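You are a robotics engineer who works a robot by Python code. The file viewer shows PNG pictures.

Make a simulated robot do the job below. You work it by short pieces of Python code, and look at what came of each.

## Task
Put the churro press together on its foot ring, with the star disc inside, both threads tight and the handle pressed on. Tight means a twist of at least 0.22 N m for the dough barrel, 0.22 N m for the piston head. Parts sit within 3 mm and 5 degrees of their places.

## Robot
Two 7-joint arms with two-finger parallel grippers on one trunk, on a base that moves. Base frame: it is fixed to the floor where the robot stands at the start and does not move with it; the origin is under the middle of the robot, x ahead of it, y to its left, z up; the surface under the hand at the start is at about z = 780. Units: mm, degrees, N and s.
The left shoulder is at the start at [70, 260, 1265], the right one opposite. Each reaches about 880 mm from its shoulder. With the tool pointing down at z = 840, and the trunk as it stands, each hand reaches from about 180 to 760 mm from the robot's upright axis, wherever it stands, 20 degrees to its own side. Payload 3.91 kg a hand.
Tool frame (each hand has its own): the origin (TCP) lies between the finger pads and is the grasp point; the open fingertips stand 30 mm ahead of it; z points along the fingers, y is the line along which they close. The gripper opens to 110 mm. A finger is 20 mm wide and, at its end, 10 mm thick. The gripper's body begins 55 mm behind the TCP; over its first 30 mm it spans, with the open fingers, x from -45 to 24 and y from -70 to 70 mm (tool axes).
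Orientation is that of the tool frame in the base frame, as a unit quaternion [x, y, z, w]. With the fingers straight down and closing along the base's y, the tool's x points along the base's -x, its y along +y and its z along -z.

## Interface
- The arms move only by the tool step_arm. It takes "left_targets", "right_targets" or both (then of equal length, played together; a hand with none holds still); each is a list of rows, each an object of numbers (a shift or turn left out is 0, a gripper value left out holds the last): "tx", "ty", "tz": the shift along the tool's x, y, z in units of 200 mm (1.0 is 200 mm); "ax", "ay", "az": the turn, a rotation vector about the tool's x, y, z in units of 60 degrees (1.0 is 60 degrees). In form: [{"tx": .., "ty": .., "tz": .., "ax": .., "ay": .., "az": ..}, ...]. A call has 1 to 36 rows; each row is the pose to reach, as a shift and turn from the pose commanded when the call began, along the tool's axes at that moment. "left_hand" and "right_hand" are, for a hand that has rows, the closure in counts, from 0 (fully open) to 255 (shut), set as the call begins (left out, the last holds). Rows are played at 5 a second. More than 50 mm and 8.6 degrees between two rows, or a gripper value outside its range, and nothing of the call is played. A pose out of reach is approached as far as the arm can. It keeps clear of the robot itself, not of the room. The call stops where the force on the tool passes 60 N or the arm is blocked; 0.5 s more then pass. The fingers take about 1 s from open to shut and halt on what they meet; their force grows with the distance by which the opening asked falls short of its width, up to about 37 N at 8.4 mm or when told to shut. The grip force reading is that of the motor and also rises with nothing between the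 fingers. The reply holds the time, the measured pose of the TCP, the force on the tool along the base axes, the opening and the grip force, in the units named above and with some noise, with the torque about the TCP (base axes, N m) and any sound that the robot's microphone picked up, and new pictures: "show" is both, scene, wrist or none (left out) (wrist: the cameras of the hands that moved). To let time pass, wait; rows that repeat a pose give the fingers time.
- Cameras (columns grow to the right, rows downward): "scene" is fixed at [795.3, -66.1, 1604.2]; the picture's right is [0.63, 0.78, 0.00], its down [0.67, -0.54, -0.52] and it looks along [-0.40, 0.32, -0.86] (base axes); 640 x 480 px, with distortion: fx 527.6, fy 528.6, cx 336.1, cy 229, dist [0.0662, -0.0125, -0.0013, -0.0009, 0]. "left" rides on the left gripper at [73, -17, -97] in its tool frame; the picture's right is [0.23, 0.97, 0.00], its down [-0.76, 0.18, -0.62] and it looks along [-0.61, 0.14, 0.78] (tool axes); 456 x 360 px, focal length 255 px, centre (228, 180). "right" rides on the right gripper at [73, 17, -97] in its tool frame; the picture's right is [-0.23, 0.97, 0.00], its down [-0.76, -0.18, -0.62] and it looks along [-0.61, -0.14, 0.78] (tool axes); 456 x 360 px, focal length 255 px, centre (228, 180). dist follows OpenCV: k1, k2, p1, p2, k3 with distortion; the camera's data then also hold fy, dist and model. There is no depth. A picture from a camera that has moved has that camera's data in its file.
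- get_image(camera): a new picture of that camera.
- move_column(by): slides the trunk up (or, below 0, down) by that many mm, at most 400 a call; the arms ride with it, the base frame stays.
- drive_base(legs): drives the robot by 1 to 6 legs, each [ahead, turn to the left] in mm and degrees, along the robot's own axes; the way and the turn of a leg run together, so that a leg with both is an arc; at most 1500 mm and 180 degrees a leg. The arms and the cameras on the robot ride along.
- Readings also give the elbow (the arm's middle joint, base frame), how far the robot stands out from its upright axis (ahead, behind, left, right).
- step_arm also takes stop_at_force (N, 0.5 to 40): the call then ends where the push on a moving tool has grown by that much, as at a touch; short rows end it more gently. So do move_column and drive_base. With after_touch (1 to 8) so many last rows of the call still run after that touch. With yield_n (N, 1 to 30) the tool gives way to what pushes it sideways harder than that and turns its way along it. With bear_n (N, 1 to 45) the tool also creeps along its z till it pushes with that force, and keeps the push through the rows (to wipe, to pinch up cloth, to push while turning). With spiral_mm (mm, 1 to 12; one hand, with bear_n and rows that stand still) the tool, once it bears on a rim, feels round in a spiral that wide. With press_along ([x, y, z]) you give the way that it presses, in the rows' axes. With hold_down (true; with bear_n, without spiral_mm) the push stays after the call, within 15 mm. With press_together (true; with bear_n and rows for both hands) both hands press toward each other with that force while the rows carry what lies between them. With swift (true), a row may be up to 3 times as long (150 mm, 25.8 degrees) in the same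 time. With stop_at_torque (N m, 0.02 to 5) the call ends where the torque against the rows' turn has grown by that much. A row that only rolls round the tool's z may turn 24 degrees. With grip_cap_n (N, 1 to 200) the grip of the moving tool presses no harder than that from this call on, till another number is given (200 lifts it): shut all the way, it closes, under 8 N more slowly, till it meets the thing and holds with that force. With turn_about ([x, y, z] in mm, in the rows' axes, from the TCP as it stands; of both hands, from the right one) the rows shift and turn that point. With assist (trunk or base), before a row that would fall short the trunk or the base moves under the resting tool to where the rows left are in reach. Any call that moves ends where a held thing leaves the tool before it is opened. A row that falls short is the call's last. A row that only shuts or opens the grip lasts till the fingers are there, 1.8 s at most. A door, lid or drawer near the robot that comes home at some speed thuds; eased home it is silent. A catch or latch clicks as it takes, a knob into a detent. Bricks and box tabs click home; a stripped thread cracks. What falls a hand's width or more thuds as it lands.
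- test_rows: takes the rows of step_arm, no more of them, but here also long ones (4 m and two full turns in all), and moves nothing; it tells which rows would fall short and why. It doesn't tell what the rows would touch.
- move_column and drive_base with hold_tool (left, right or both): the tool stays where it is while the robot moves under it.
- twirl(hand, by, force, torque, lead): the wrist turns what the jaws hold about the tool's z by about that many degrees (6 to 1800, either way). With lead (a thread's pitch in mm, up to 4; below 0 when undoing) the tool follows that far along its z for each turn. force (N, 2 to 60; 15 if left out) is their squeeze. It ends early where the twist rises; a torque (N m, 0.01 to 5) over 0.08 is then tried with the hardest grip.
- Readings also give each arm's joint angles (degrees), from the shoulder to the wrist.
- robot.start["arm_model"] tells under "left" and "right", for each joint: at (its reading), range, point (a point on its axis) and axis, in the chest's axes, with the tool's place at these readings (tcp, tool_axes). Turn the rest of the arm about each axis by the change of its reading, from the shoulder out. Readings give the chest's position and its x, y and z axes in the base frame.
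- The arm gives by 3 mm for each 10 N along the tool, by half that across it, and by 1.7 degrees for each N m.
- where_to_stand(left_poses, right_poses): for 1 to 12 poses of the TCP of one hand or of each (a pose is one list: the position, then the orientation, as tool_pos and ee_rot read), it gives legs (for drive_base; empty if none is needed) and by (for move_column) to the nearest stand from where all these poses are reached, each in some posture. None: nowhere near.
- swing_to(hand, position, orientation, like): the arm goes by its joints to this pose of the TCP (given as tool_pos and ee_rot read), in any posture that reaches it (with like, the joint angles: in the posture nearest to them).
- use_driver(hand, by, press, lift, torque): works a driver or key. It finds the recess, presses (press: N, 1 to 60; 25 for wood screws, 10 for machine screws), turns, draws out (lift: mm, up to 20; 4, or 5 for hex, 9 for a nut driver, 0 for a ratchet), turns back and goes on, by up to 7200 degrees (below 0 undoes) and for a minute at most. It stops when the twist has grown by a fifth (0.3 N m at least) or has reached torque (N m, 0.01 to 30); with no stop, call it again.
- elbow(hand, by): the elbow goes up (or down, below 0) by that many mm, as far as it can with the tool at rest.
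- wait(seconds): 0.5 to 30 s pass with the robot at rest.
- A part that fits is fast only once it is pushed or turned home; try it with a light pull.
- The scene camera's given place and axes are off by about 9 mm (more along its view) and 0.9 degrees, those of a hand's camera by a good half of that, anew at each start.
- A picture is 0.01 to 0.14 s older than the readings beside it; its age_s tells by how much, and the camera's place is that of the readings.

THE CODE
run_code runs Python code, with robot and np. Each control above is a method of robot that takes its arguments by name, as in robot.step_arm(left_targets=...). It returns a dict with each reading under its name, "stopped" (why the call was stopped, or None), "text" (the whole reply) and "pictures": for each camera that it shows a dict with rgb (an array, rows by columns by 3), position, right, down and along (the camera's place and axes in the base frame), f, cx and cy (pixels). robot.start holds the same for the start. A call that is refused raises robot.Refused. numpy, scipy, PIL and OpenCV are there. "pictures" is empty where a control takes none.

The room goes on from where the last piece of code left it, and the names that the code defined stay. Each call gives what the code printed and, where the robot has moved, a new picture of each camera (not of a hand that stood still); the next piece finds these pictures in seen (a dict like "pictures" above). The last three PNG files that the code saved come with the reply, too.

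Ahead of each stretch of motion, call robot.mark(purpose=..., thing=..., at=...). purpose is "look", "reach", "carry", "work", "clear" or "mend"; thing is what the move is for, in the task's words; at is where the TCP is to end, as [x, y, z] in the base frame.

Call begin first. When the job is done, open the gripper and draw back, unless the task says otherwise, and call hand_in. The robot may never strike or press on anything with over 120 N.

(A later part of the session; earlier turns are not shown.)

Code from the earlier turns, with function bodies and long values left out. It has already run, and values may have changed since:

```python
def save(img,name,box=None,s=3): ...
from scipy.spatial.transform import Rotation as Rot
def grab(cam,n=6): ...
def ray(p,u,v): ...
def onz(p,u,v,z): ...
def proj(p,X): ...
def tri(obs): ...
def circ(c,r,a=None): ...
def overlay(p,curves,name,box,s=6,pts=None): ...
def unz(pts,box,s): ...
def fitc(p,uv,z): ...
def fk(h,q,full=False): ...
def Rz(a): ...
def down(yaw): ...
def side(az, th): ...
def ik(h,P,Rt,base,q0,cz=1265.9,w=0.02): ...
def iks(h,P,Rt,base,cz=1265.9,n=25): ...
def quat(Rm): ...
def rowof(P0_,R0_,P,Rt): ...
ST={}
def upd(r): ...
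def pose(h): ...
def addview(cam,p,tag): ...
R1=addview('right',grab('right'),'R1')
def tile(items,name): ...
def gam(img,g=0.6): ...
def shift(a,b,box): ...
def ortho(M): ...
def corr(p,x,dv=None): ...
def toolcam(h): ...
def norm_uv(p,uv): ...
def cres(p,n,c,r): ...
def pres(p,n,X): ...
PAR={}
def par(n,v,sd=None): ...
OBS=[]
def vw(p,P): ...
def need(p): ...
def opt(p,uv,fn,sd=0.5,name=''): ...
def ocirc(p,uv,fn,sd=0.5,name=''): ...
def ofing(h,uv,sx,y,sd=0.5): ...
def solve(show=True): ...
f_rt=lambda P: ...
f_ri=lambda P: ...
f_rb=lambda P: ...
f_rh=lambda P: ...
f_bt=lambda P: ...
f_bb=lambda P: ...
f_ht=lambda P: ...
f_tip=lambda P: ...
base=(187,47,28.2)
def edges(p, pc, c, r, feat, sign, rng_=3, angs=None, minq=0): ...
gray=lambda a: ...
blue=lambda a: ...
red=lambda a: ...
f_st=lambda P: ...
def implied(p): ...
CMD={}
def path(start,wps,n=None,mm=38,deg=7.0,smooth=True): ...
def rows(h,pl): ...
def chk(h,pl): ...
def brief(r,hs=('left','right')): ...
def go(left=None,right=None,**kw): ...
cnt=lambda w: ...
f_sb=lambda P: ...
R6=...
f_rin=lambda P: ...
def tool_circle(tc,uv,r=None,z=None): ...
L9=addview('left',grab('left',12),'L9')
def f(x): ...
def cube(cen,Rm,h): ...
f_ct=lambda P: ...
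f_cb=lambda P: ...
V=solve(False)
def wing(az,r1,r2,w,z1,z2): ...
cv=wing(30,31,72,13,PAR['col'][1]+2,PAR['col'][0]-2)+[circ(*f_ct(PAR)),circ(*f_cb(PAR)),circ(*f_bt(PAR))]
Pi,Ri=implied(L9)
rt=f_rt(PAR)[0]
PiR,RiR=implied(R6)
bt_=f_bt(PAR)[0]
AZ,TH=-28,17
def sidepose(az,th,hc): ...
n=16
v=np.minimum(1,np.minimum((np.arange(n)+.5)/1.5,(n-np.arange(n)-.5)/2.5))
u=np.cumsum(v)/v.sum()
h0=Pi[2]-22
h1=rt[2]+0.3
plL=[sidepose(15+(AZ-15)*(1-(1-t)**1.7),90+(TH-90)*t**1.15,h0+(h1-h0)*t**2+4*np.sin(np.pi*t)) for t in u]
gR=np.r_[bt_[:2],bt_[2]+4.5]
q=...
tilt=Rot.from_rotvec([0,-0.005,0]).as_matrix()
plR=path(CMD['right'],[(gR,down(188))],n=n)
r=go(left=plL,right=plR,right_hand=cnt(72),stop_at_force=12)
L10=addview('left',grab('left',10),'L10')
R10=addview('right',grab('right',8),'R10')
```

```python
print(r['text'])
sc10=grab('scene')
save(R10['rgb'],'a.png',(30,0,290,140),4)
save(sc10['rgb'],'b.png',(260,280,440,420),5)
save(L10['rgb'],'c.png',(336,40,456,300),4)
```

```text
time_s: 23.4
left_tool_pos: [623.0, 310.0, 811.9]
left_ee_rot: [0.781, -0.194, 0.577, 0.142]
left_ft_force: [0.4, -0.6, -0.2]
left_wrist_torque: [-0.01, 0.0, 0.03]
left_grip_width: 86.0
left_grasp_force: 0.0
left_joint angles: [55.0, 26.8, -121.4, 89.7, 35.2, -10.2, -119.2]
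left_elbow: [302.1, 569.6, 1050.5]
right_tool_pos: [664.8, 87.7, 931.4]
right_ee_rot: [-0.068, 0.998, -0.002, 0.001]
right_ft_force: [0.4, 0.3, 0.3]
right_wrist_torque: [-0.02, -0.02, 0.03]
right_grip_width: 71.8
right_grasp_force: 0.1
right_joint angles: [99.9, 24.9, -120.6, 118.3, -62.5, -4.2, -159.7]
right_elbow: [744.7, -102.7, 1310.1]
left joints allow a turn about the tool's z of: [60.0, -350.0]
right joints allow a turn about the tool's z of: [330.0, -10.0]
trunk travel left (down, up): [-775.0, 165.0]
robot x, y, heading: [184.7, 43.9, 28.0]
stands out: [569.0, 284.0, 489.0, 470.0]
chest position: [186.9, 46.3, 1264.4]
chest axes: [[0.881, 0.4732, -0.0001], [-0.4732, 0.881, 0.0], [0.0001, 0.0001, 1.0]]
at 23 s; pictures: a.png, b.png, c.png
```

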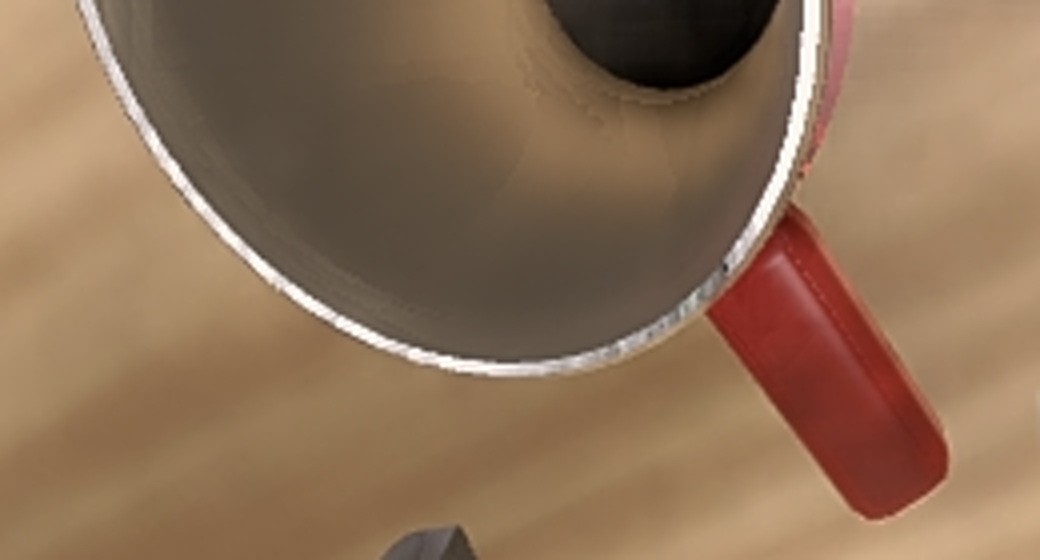

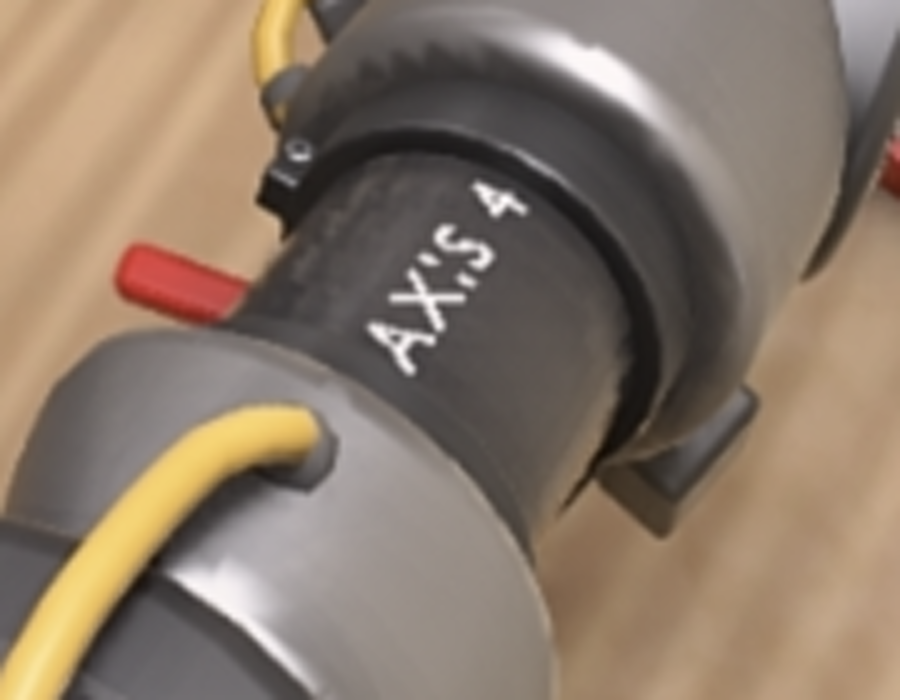

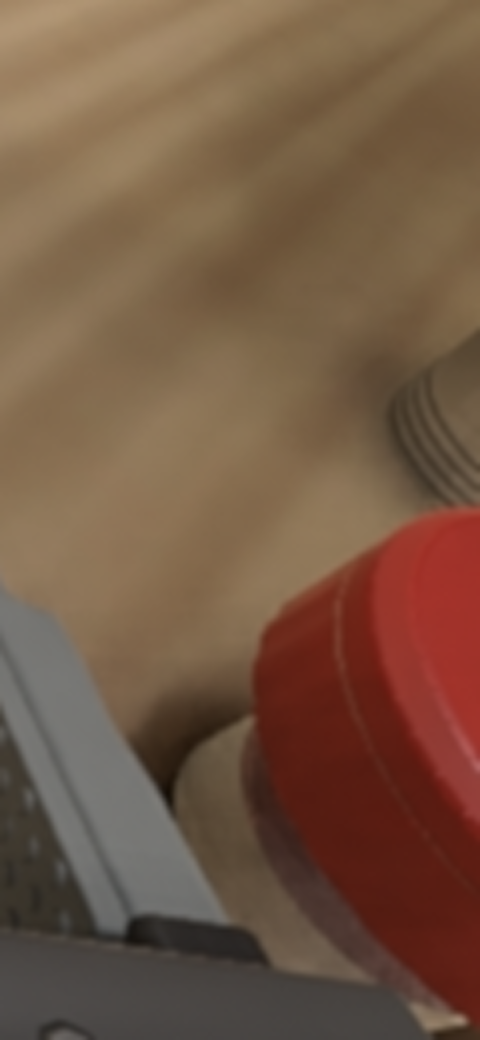

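```python
b=(30,0)
par('bar2',[620,65])
f_bt2=lambda P:(np.r_[P['bar2'],P['tz']+P['bard'][0]],P['bard'][1])
f_bb2=lambda P:(np.r_[P['bar2'],P['tz']],P['bard'][1])
e=unz([(80,5),(112,90),(165,180),(260,280),(380,350),(510,379),(620,360),(705,310),(775,220),(812,110),(820,20)],b,4)
ocirc(R10,e,f_bt2,0.5,'bt2')
b=(110,60)
ocirc(L10,unz([(221,390),(240,315),(295,255),(370,224),(450,220),(540,243),(630,300),(695,380),(718,460),(695,540),(630,602),(520,630),(410,612),(310,552),(240,460)],b,4),f_rt,0.4,'rt')
ocirc(L10,unz([(228,540),(270,615),(340,672),(420,700),(490,703),(560,686),(615,645)],b,4),f_rb,0.5,'rb')
for uv,sx,y in [((183,259),1,-43),((797,386),1,43),((746,487),-1,43)]: ofing('left',unz([uv],b,4)[0],sx,y)
for uv,sx,y in [((138,285),1,-35.9),((200,408),-1,-35.9),((721,153),1,35.9)]: ofing('right',unz([uv],b,4)[0],sx,y)
V=solve()
PiR,RiR=implied(R10);print(PiR,'barrel top in tool',RiR.T@(f_bt2(PAR)[0]-PiR))
Pi,Ri=implied(L10);print(Pi,'ring top in tool',Ri.T@(f_rt(PAR)[0]-Pi))
old=PAR['bar'].copy();PAR['bar']=PAR['bar2'].copy()
cv=wing(30,31,72,13,101,116)+[circ(*f_ct(PAR)),circ(*f_bt(PAR)),circ(f_bb(PAR)[0],25.3)];PAR['bar']=old
overlay(V['R10'],cv,'a.png',(30,0,290,140),4)
v=dict(V['scene0']);v['rgb']=sc10['rgb'];overlay(v,cv,'b.png',(260,280,440,420),4)
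overlay(V['L10'],[circ(*f(PAR)) for f in(f_rt,f_rb,f_bb2,f_ht)],'c.png',(110,60,456,300),3)
```

```text
scene [-0.34  0.27  0.13 -6.3  -3.64 -0.75] +- [0.1 0.1 0.1 2.1 2.3 2.2]
left [ 0.37 -0.37 -0.26 -0.74 -5.23  0.76] +- [0.1 0.2 0.1 0.5 0.5 0.5]
right [-0.64 -0.11  0.36  4.67  2.25 17.06] +- [0.1 0.1 0.1 0.3 0.4 0.5]
tz [779.81] +- [0.9]
fw [9.46] +- [0.1]
fz [29.66] +- [0.5]
star [389.86 364.83 804.84] +- [0.6 0.6 1.1]
round [420.28 277.27 805.21] +- [0.7 0.8 1.2]
slit [357.42 435.31 805.06] +- [0.8 0.8 1.8]
hand [491.5 502.2 810.2] +- [0.9 0.9 1.5]
c1 [404.59 222.66 785.51] +- [0.8 0.9 1.3]
c2 [469.79 249.04 786.22] +- [0.8 0.8 1.3]
c3 [373.26 489.19 787.04] +- [0.8 0.8 1.8]
c4 [308.72 462.84 787.02] +- [0.8 0.9 2.2]
ring [643.09 299.48] +- [0.5 0.5]
ringd [24.9  34.72 28.59 19.76  9.44] +- [0.3 0.1 0.2 0.2 1.1]
bar [664.7   88.48] +- [0.6 0.6]
bard [148.86  26.95] +- [0.8 0.1]
head [556.93 201.29] +- [0.6 0.7]
headd [ 52.27  33.68 167.09] +- [1.2 0.4 1.2]
dr [26.89] +- [0.2]
dt [4.54] +- [0.6]
rin [27.98] +- [0.2]
col [119.03  98.1   30.86] +- [1.1 1.1 0.2]
bar2 [607.64  73.52] +- [1. 1.]
[('right0:bb', 1.9), ('left:finger', 1.6), ('left:finger', 1.9), ('L6:rb', 1.2), ('L6:rt', 1.3), ('L6:rin', 1.3), ('L6:rin2', 2.9), ('L7:rt', 1.3), ('L7:rb', 1.7), ('L9:rt', 1.3), ('L9:rb', 1.6), ('L10:rt', 1.5)]
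[664.78472314  88.45644383 933.6289758 ] barrel top in tool [58.65953251 -6.91884143  4.90080441]
[621.81344267 309.92360306 811.67028992] ring top in tool [ 0.29560669 -0.76085736 24.69111622]
at 23 s; pictures: a.png, b.png, c.png
```

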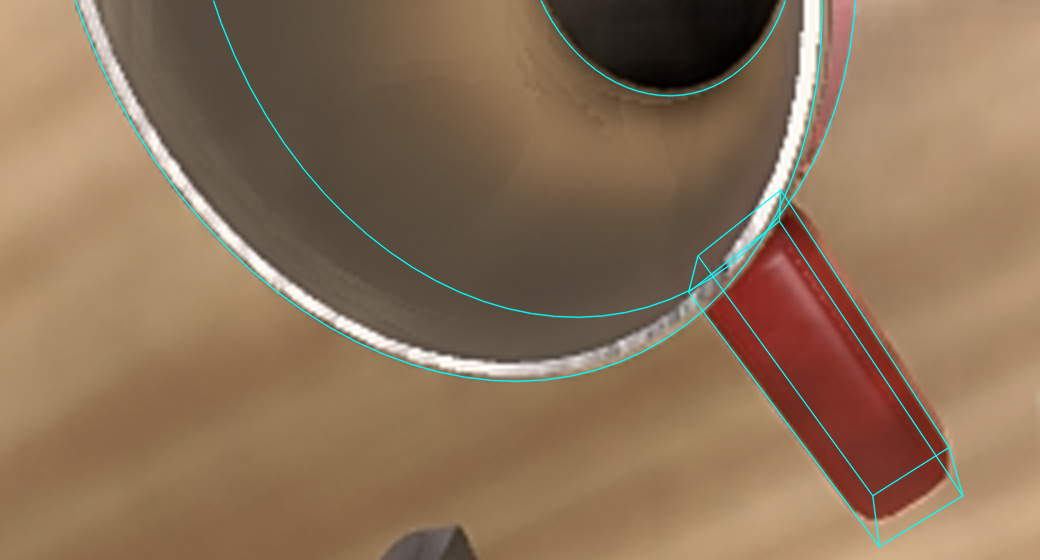

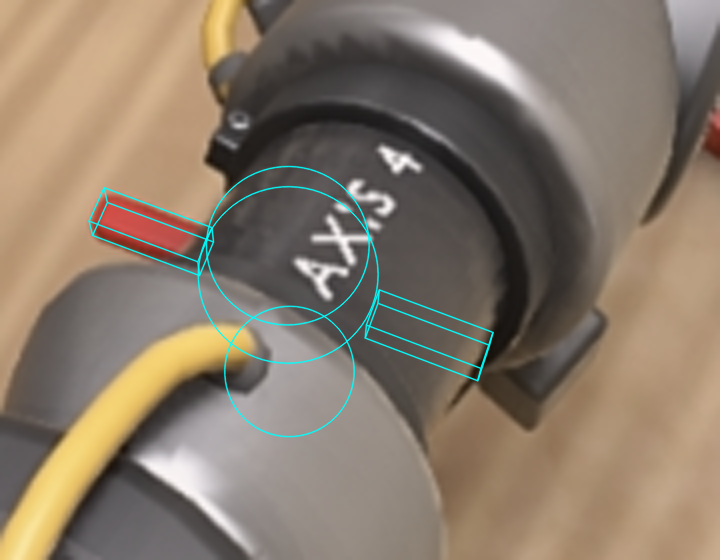

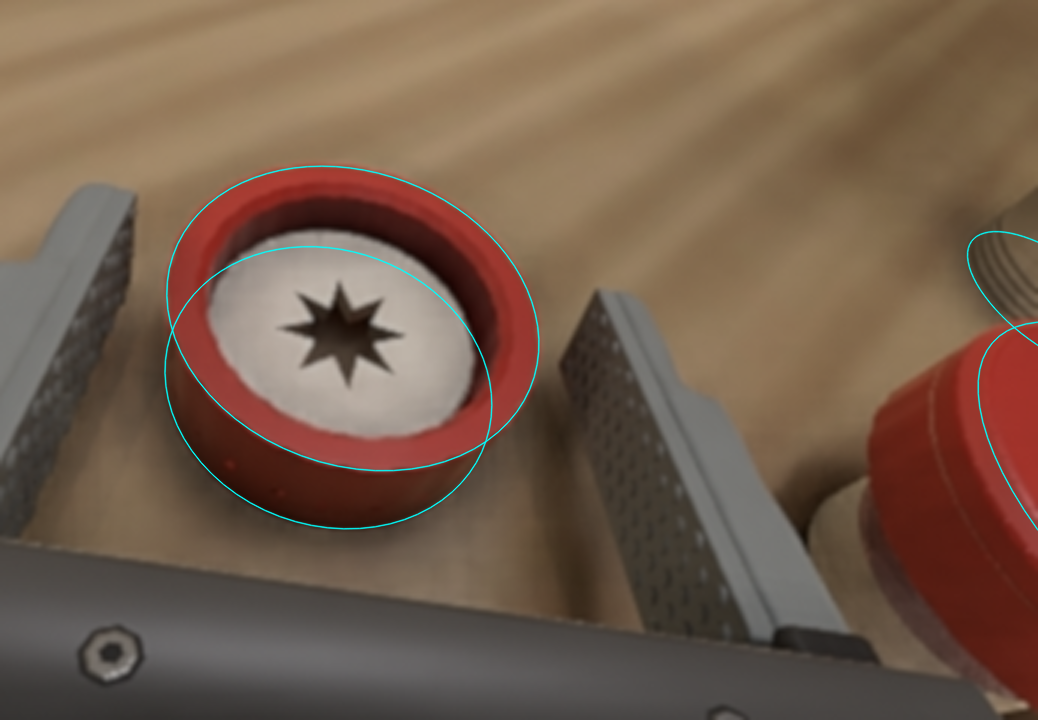

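```python
CMD['left']=(Pi,CMD['left'][1]);rt=f_rt(PAR)[0]
Rs=CMD['left'][1];pL=np.r_[rt[:2],rt[2]+0.2]-Rs[:,2]*22.4
print('left shift',pL-Pi)
print(RiR[:,2])
CMD['right']=(PiR,CMD['right'][1]);Rr=CMD['right'][1]
bt_=f_bt2(PAR)[0];gR=np.r_[bt_[:2],bt_[2]+4.5]
mid=PiR+Rr@np.array([24,-6,0.])
plR=path(CMD['right'],[(mid,Rr),(gR,Rr)],n=7)
robot.mark(purpose='mend',thing='dough barrel',at=gR.round(1).tolist())
r=go(left=[(pL,Rs)]*7,right=plR,left_hand=255,grip_cap_n=200)
L11=addview('left',grab('left',8),'L11');R11=addview('right',grab('right',8),'R11')
save(gam(L11['rgb'],0.8),'a.png',(110,60,350,240),4);save(R11['rgb'],'b.png',(110,50,350,250),4)
```

```text
left shift [ 2.36705423 -0.38424444 -0.21000203]
[ 0.00143538 -0.00165608 -0.9999976 ]
stopped: None t 25.2
left pos [624.8 308.2 810.7] yaw -28.2 z [ 0.846 -0.445 -0.294] F [-0.7, 0.0, 1.2] None T [0.02, -0.02, -0.04] w 69.1 37.2 q [55.0, 26.5, -121.2, 89.1, 34.9, -10.0, -118.8]
right pos [606.9  72.5 931.3] yaw -172.2 z [ 0.002 -0.004 -1.   ] F [-0.5, -0.5, -0.2] None T [0.0, 0.03, 0.02] w 71.8 0.2 q [98.6, 22.2, -119.9, 129.5, -64.2, -10.1, -146.9]
>> ["left joints allow a turn about the tool's z of: [60.0, -350.0]", "right joints allow a turn about the tool's z of: [320.0, -20.0]"]
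at 25 s; pictures: scene, right, left, a.png, b.png
```

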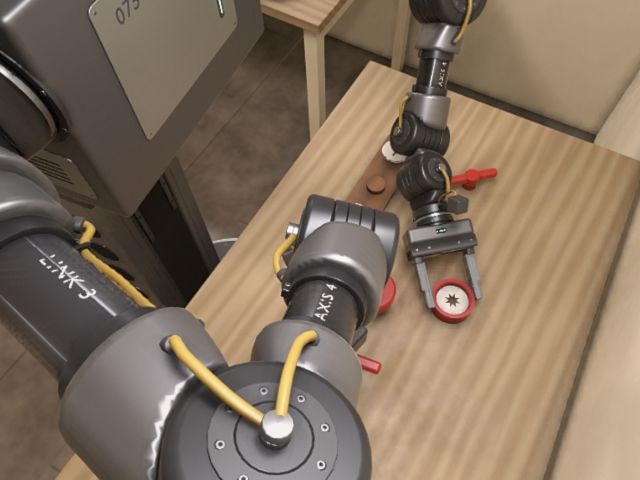

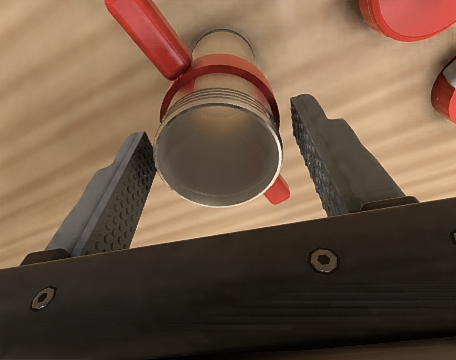

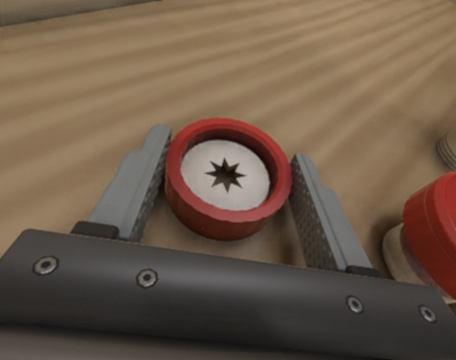

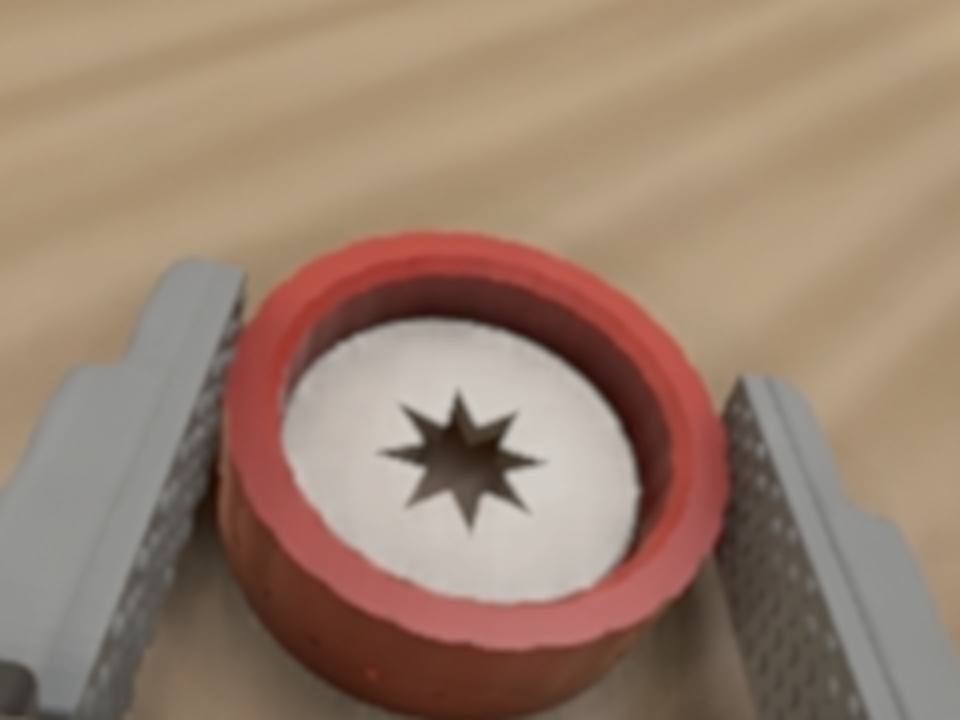

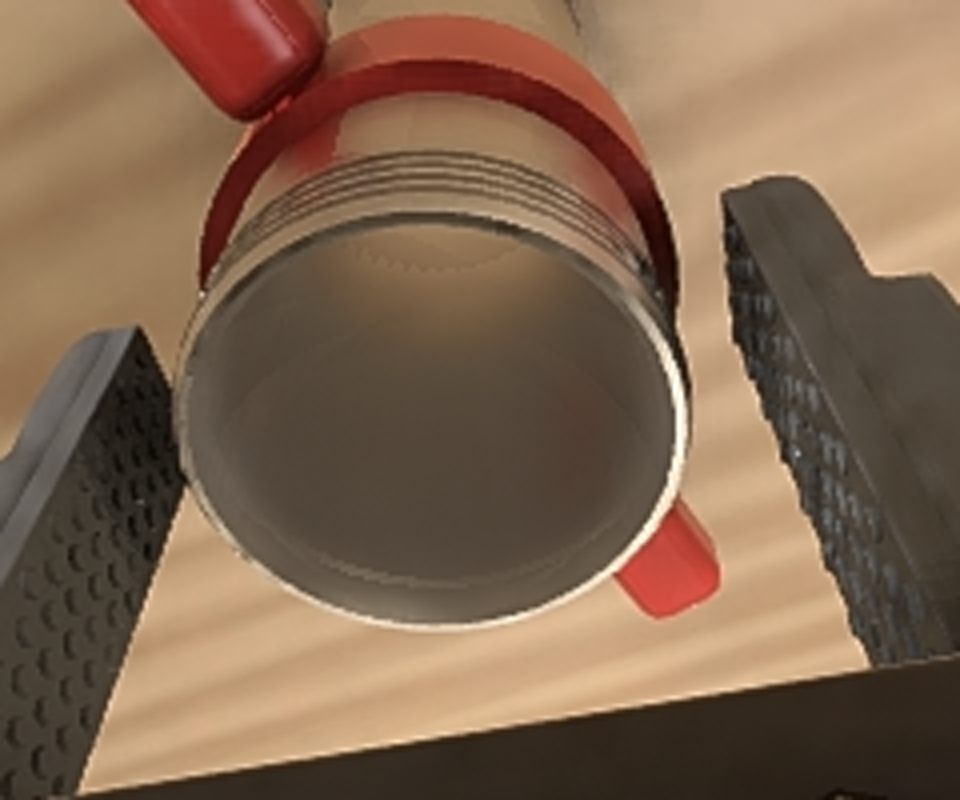

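```python
b=(110,50)
e11=unz([(179,430),(190,350),(250,270),(340,221),(430,209),(530,228),(620,282),(675,355),(689,430),(665,510),(610,575),(530,618),(440,631),(340,613),(250,562),(195,495)],b,4)
ocirc(R11,e11,f_bt2,0.4,'bt2')
f_ct2=lambda P:(np.r_[P['bar2'],P['tz']+P['col'][0]],P['col'][2])
ocirc(R11,unz([(199,275),(215,190),(270,118),(350,72),(430,59),(520,78),(605,135),(660,215),(679,285)],b,4),f_ct2,0.5,'ct2')
V=solve(False)
overlay(V['R11'],[circ(*f(PAR)) for f in(f_bt2,f_ct2,f_bb2)],'a.png',(145,15,295,215),5)
save(R11['rgb'],'b.png',(180,15,270,85),10)
PiR,RiR=implied(R11);print(PiR,'barrel top in tool',RiR.T@(f_bt2(PAR)[0]-PiR),RiR.T@(f_bb2(PAR)[0]-PiR),PAR['bard'])
tr=dict(V['right'])
for rr in(26.9,27.5): print(rr,tool_circle(tr,e11,r=rr))
```

```text
[606.57052363  73.20656826 932.36409408] barrel top in tool [-0.47398237  0.05454287  3.74744501] [ -0.19141975  -0.17352689 152.65073863] [148.90373638  26.88880378]
26.9 (array([-0.65,  0.11,  3.93]), np.float64(0.27))
27.5 (array([-2.01, -0.3 ,  5.92]), np.float64(0.27))
at 25 s; pictures: a.png, b.png
```

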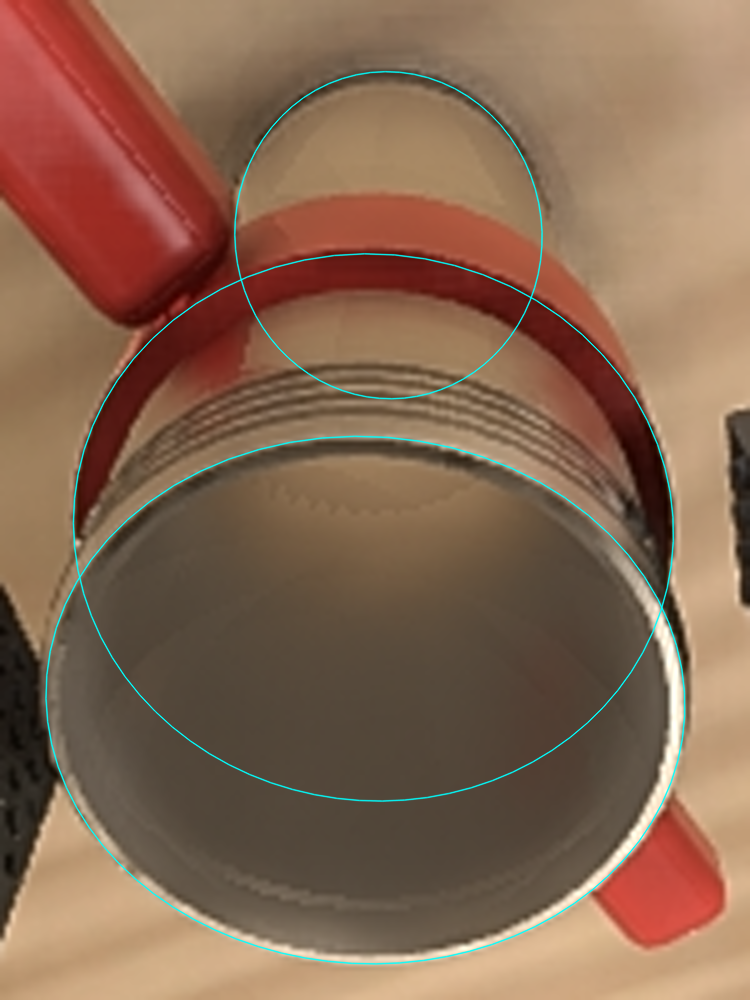

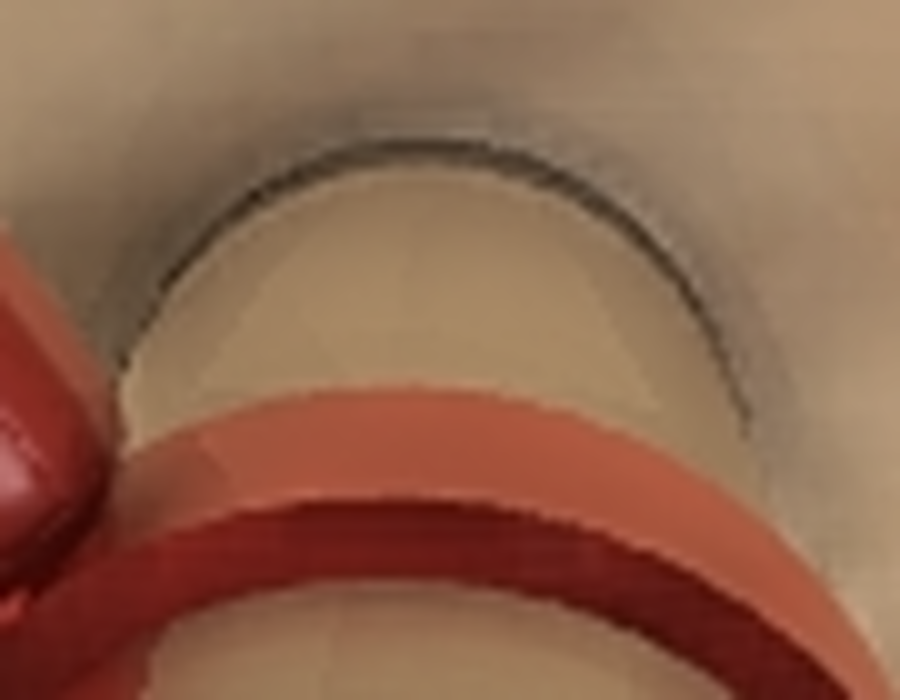

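```python
CMD['right']=(PiR,Rr)
g=PiR+Rr@np.array([-0.4,0,0])
robot.mark(purpose='reach',thing='dough barrel',at=g.round(1).tolist())
r=go(right=[(g,Rr)]*3,right_hand=255)
print(r['text'].split('\n')[-3:])
if 50<r['right_grip_width']<57:
    hov=np.r_[PAR['ring'],g[2]+47]
    pl=path(CMD['right'],[(g+[4,2,22],Rr),(np.array([652,150,g[2]+56]),Rr),(np.array([657,245,g[2]+58]),Rr),(hov+[0,0,5],Rr),(hov,Rr)],n=16)
    t=robot.test_rows(right_targets=rows('right',pl))['text'];print(t,chk('right',pl))
    if 'short' not in t:
        robot.mark(purpose='carry',thing='dough barrel',at=hov.round(1).tolist())
        r=go(right=pl)
        L12=addview('left',grab('left',8),'L12');R12=addview('right',grab('right',8),'R12')
        save(gam(L12['rgb'],0.8),'a.png',(110,20,350,260),4);save(R12['rgb'],'b.png',(130,0,330,220),4)
```

```text
stopped: None t 26.4
right pos [608.3  71.2 931.4] yaw -172.2 z [ 0.002 -0.004 -1.   ] F [0.6, -0.3, 0.6] [0.4, -0.19, 0.1] T [0.01, -0.01, -0.01] w 54.4 36.8 q [98.9, 22.1, -120.7, 129.2, -63.3, -10.2, -147.3]
>> ["right joints allow a turn about the tool's z of: [320.0, -20.0]"]
['stands out: [565.0, 284.0, 486.0, 453.0]', 'chest position: [188.2, 47.5, 1266.5]', 'chest axes: [[0.881, 0.4731, -0.0001], [-0.4731, 0.881, 0.0], [0.0001, 0.0001, 1.0]]']
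every row is in reach (np.float64(24.0), np.float64(0.0))
stopped: None t 29.9
right pos [644.5 299.  978.6] yaw -172.2 z [ 0.002 -0.004 -1.   ] F [0.5, -0.6, -2.5] None T [0.01, 0.03, 0.04] w 54.4 37.0 q [101.8, -4.7, -115.5, 82.9, -65.1, 14.8, -161.4]
>> ["right joints allow a turn about the tool's z of: [340.0, -30.0]"]
at 30 s; pictures: scene, right, a.png, b.png
```

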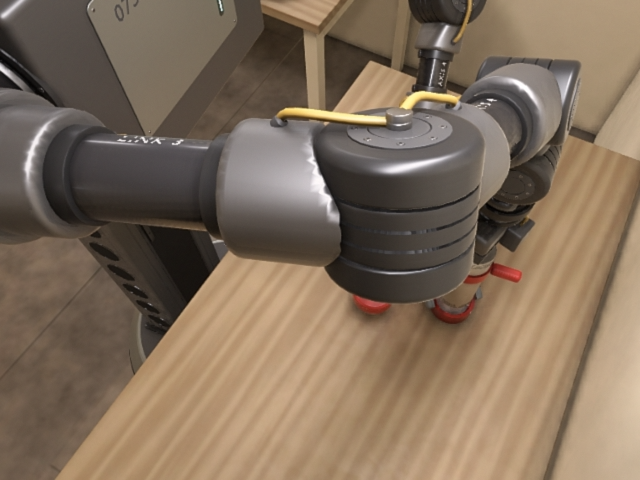

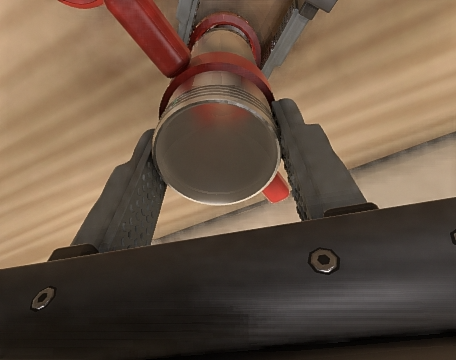

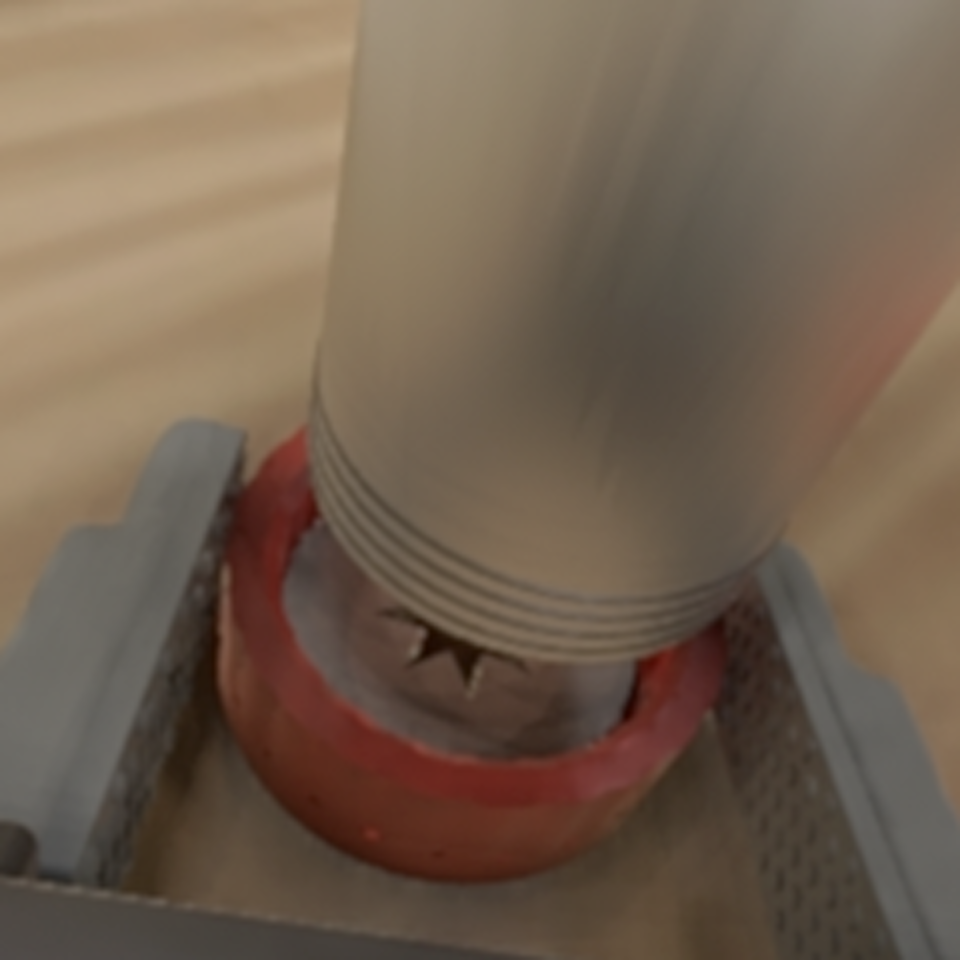

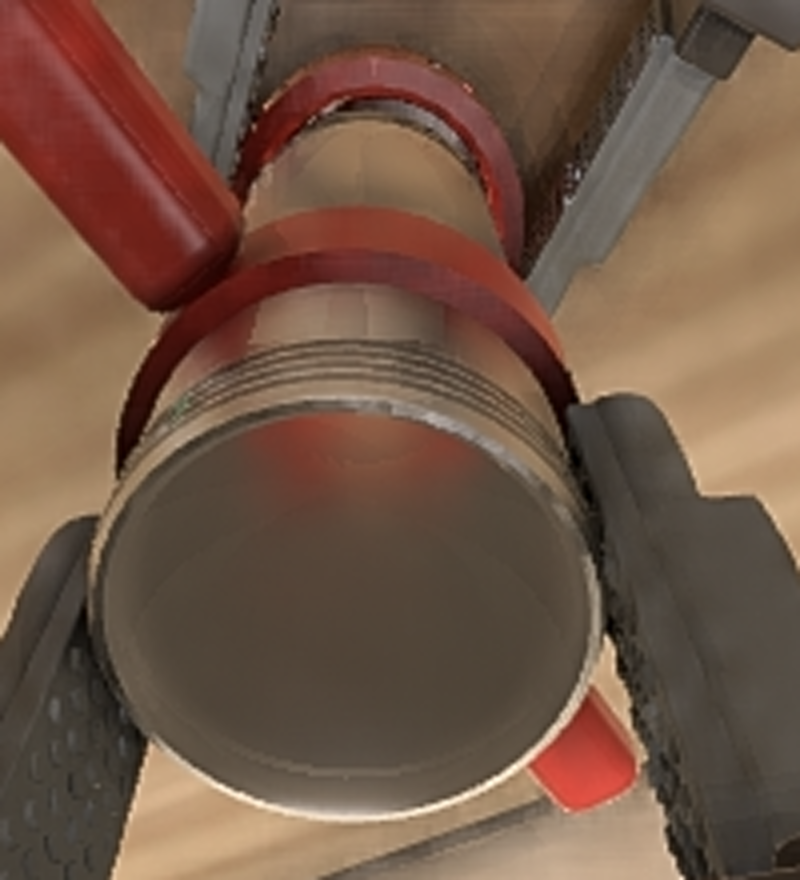

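```python
par('ring2',PAR['ring'].copy());par('bfoot',np.r_[PAR['ring'],826]);par('bro',27.5,0.4)
f_rt2=lambda P:(np.r_[P['ring2'],P['tz']+P['ringd'][0]],P['ringd'][1])
f_bf=lambda P:(P['bfoot'],P['bro'][0])
b=(110,60)
ocirc(L12,unz([(222,400),(240,328),(295,267),(370,237),(450,232),(540,255),(635,312),(703,392),(729,472),(705,555),(640,618),(530,648),(415,630),(312,568),(240,475)],b,4),f_rt2,0.4,'rt2')
b=(110,20)
ocirc(L12,unz([(313,490),(340,548),(400,601),(470,640),(560,661),(640,658),(700,634),(745,592)],b,4),f_bf,0.3,'bf')
def osil(p,uv,fn,sd=0.5,name=''):
    need(p);n=norm_uv(p,uv)
    def g(P,V):
        v=V[p['tag']];c,r=fn(P);D=np.c_[n,np.ones(len(n))]@np.stack([v['right'],v['down'],v['along']],1).T
        d=D[:,:2]/np.linalg.norm(D[:,:2],axis=1)[:,None];w=c[:2]-v['position'][:2]
        t=(d@w)/np.linalg.norm(D[:,:2],axis=1)
        return (np.abs(d[:,0]*w[1]-d[:,1]*w[0])-r)/t*v['f']/sd
    OBS.append((p['tag']+':'+name,g))
save(gam(L12['rgb'],0.8),'a.png',(170,70,330,200),6)
save(R12['rgb'],'b.png',(180,5,275,80),10)
overlay(V['L10']|{'rgb':L12['rgb']},[],'c.png',(0,0,456,360),2)
```

```text
at 30 s; pictures: a.png, b.png, c.png
```

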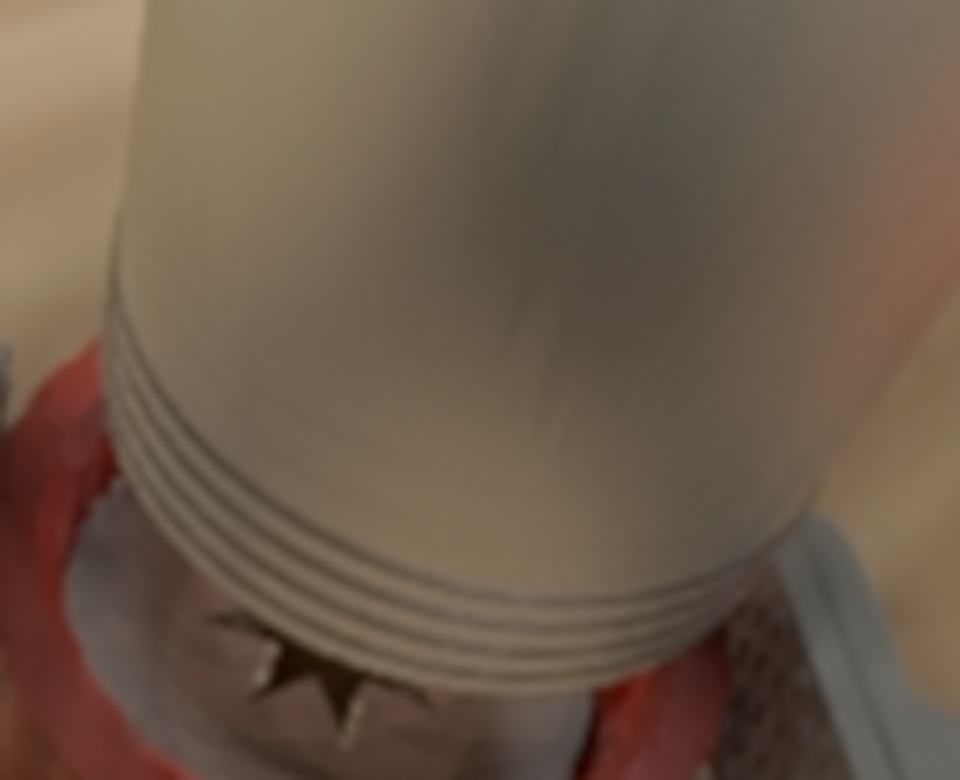

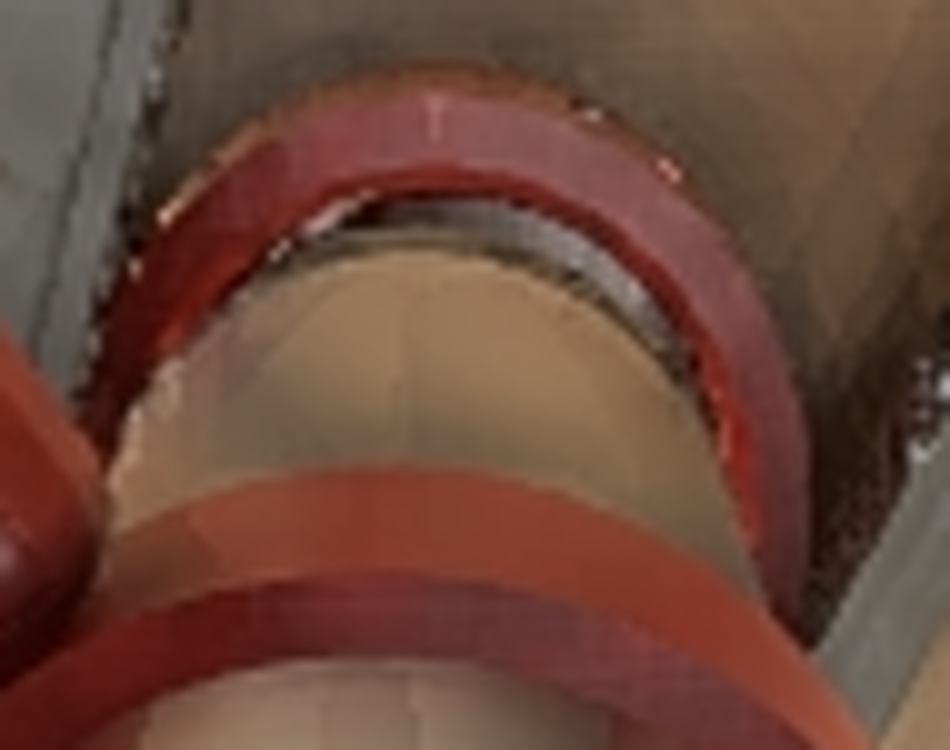

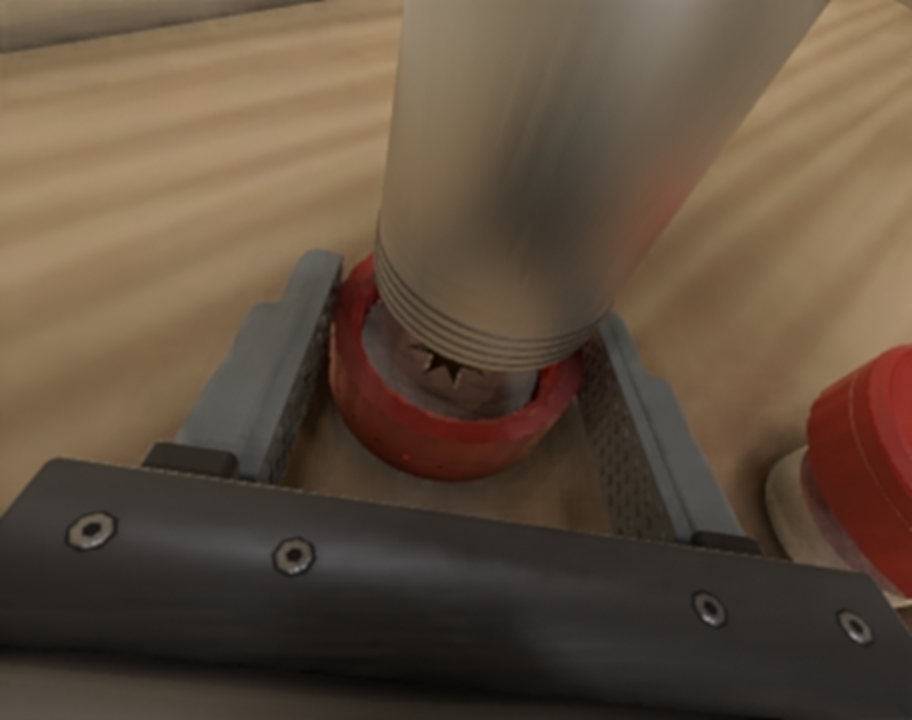

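```python
b=(180,5)
ocirc(R12,unz([(78,410),(135,275),(215,180),(320,112),(440,88),(560,112),(670,190),(760,310),(805,430),(810,540)],b,10),f_rt2,0.5,'rt2')
ocirc(R12,unz([(160,362),(225,292),(310,243),(420,224),(520,240),(620,300),(690,380)],b,10),f_bf,0.4,'bf')
osil(L12,unz([(147,20),(136,100),(126,175),(820,482),(880,380),(945,300)],(170,70),6),lambda P:(P['bfoot'],P['bard'][1]+0.3),0.8,'sil')
par('bring',0)
OBS.append(('bz',lambda P,V:np.array([(P['bfoot'][2]-P['tz'][0]-47)/1.0,P['bring'][0]])))
V=solve(False)
print('ring2',PAR['ring2'],'foot',PAR['bfoot'],PAR['bro'],'offset',PAR['ring2']-PAR['bfoot'][:2],'ring top',f_rt2(PAR)[0])
print([(n,round(float(np.sqrt(np.mean(o(PAR,V)**2))),1)) for n,o in OBS if '12' in n])
PiR,RiR=implied(R12);print(PiR,RiR[:,2],'foot in tool',RiR.T@(PAR['bfoot']-PiR))
c=PAR['bfoot'];cv=[circ(c+[0,0,z],27.3) for z in(0,20,40,60,80)]+[circ(*f_rt2(PAR))]
overlay(V['L12'],cv,'a.png',(150,0,430,240),3);overlay(V['R12'],[cv[0],cv[-1]],'b.png',(180,5,275,80),8)
```

```text
ring2 [644.58233664 299.41302627] foot [643.79766302 297.87233472 826.63552154] [28.02762464] offset [0.78467362 1.54069155] ring top [644.58233664 299.41302627 804.65630409]
[('L12:rt2', 1.6), ('L12:bf', 1.2), ('R12:rt2', 0.7), ('R12:bf', 0.3), ('L12:sil', 0.8)]
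[643.86633333 298.50850518 978.82990815] [ 1.06816149e-03 -1.72259148e-05 -9.99999429e-01] foot in tool [  0.31637728  -0.5956179  152.19423737]
at 30 s; pictures: a.png, b.png
```

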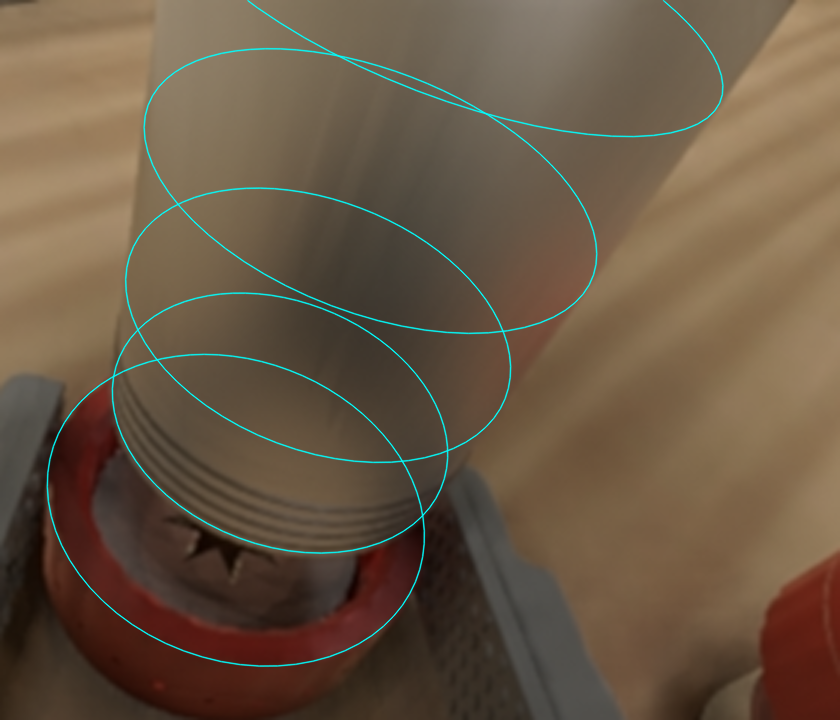

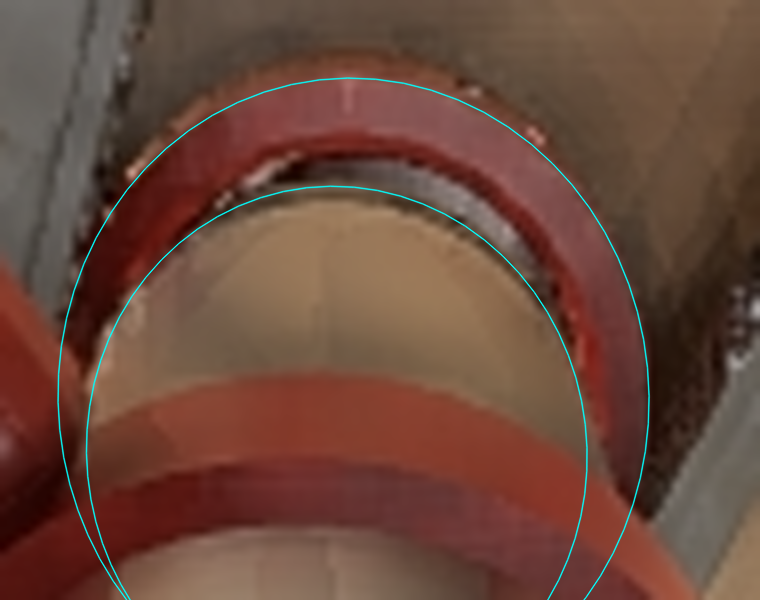

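```python
CMD['right']=(PiR,Rr);z0=ST['right_tool_pos'][2]
d=np.r_[PAR['ring2']-PAR['bfoot'][:2],0]
pl=[(PiR+d*min(1,k/8)-[0,0,k],Rr) for k in (4,9,14,18,20.5,22.5,24.5,26.5,28.5,30.5,32.5,34.5,36.5)]
robot.mark(purpose='carry',thing='dough barrel',at=(PiR+d-[0,0,28]).round(1).tolist())
r=go(right=pl,stop_at_force=5)
print('went down',z0-r['right_tool_pos'][2],'left F',r['left_ft_force'],r['left_wrist_torque'])
L13=addview('left',grab('left',8),'L13');R13=addview('right',grab('right',8),'R13')
save(gam(L13['rgb'],0.8),'a.png',(130,60,330,250),5);save(R13['rgb'],'b.png',(170,0,285,90),8)
```

```text
stopped: stopped in row 8 (right hand): the force on the tool changed by as much as was asked; the commanded pose now lies on the row's line, as far along as the tool got t 32.0
right pos [646.4 300.1 957.1] yaw -172.2 z [ 0.004 -0.004 -1.   ] F [-0.6, -0.1, -1.7] None T [-0.03, -0.08, -0.05] w 54.4 36.3 q [99.5, -5.5, -117.0, 81.0, -63.9, 13.4, -162.3]
>> ["right joints allow a turn about the tool's z of: [340.0, -20.0]", "stopped in row 8 (right hand): the force on the tool changed by as much as was asked; the commanded pose now lies on the row's line, as far along as the tool got"]
went down 21.5 left F [1.4, -0.7, 2.0] [0.02, 0.0, -0.02]
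at 32 s; pictures: scene, right, a.png, b.png
```

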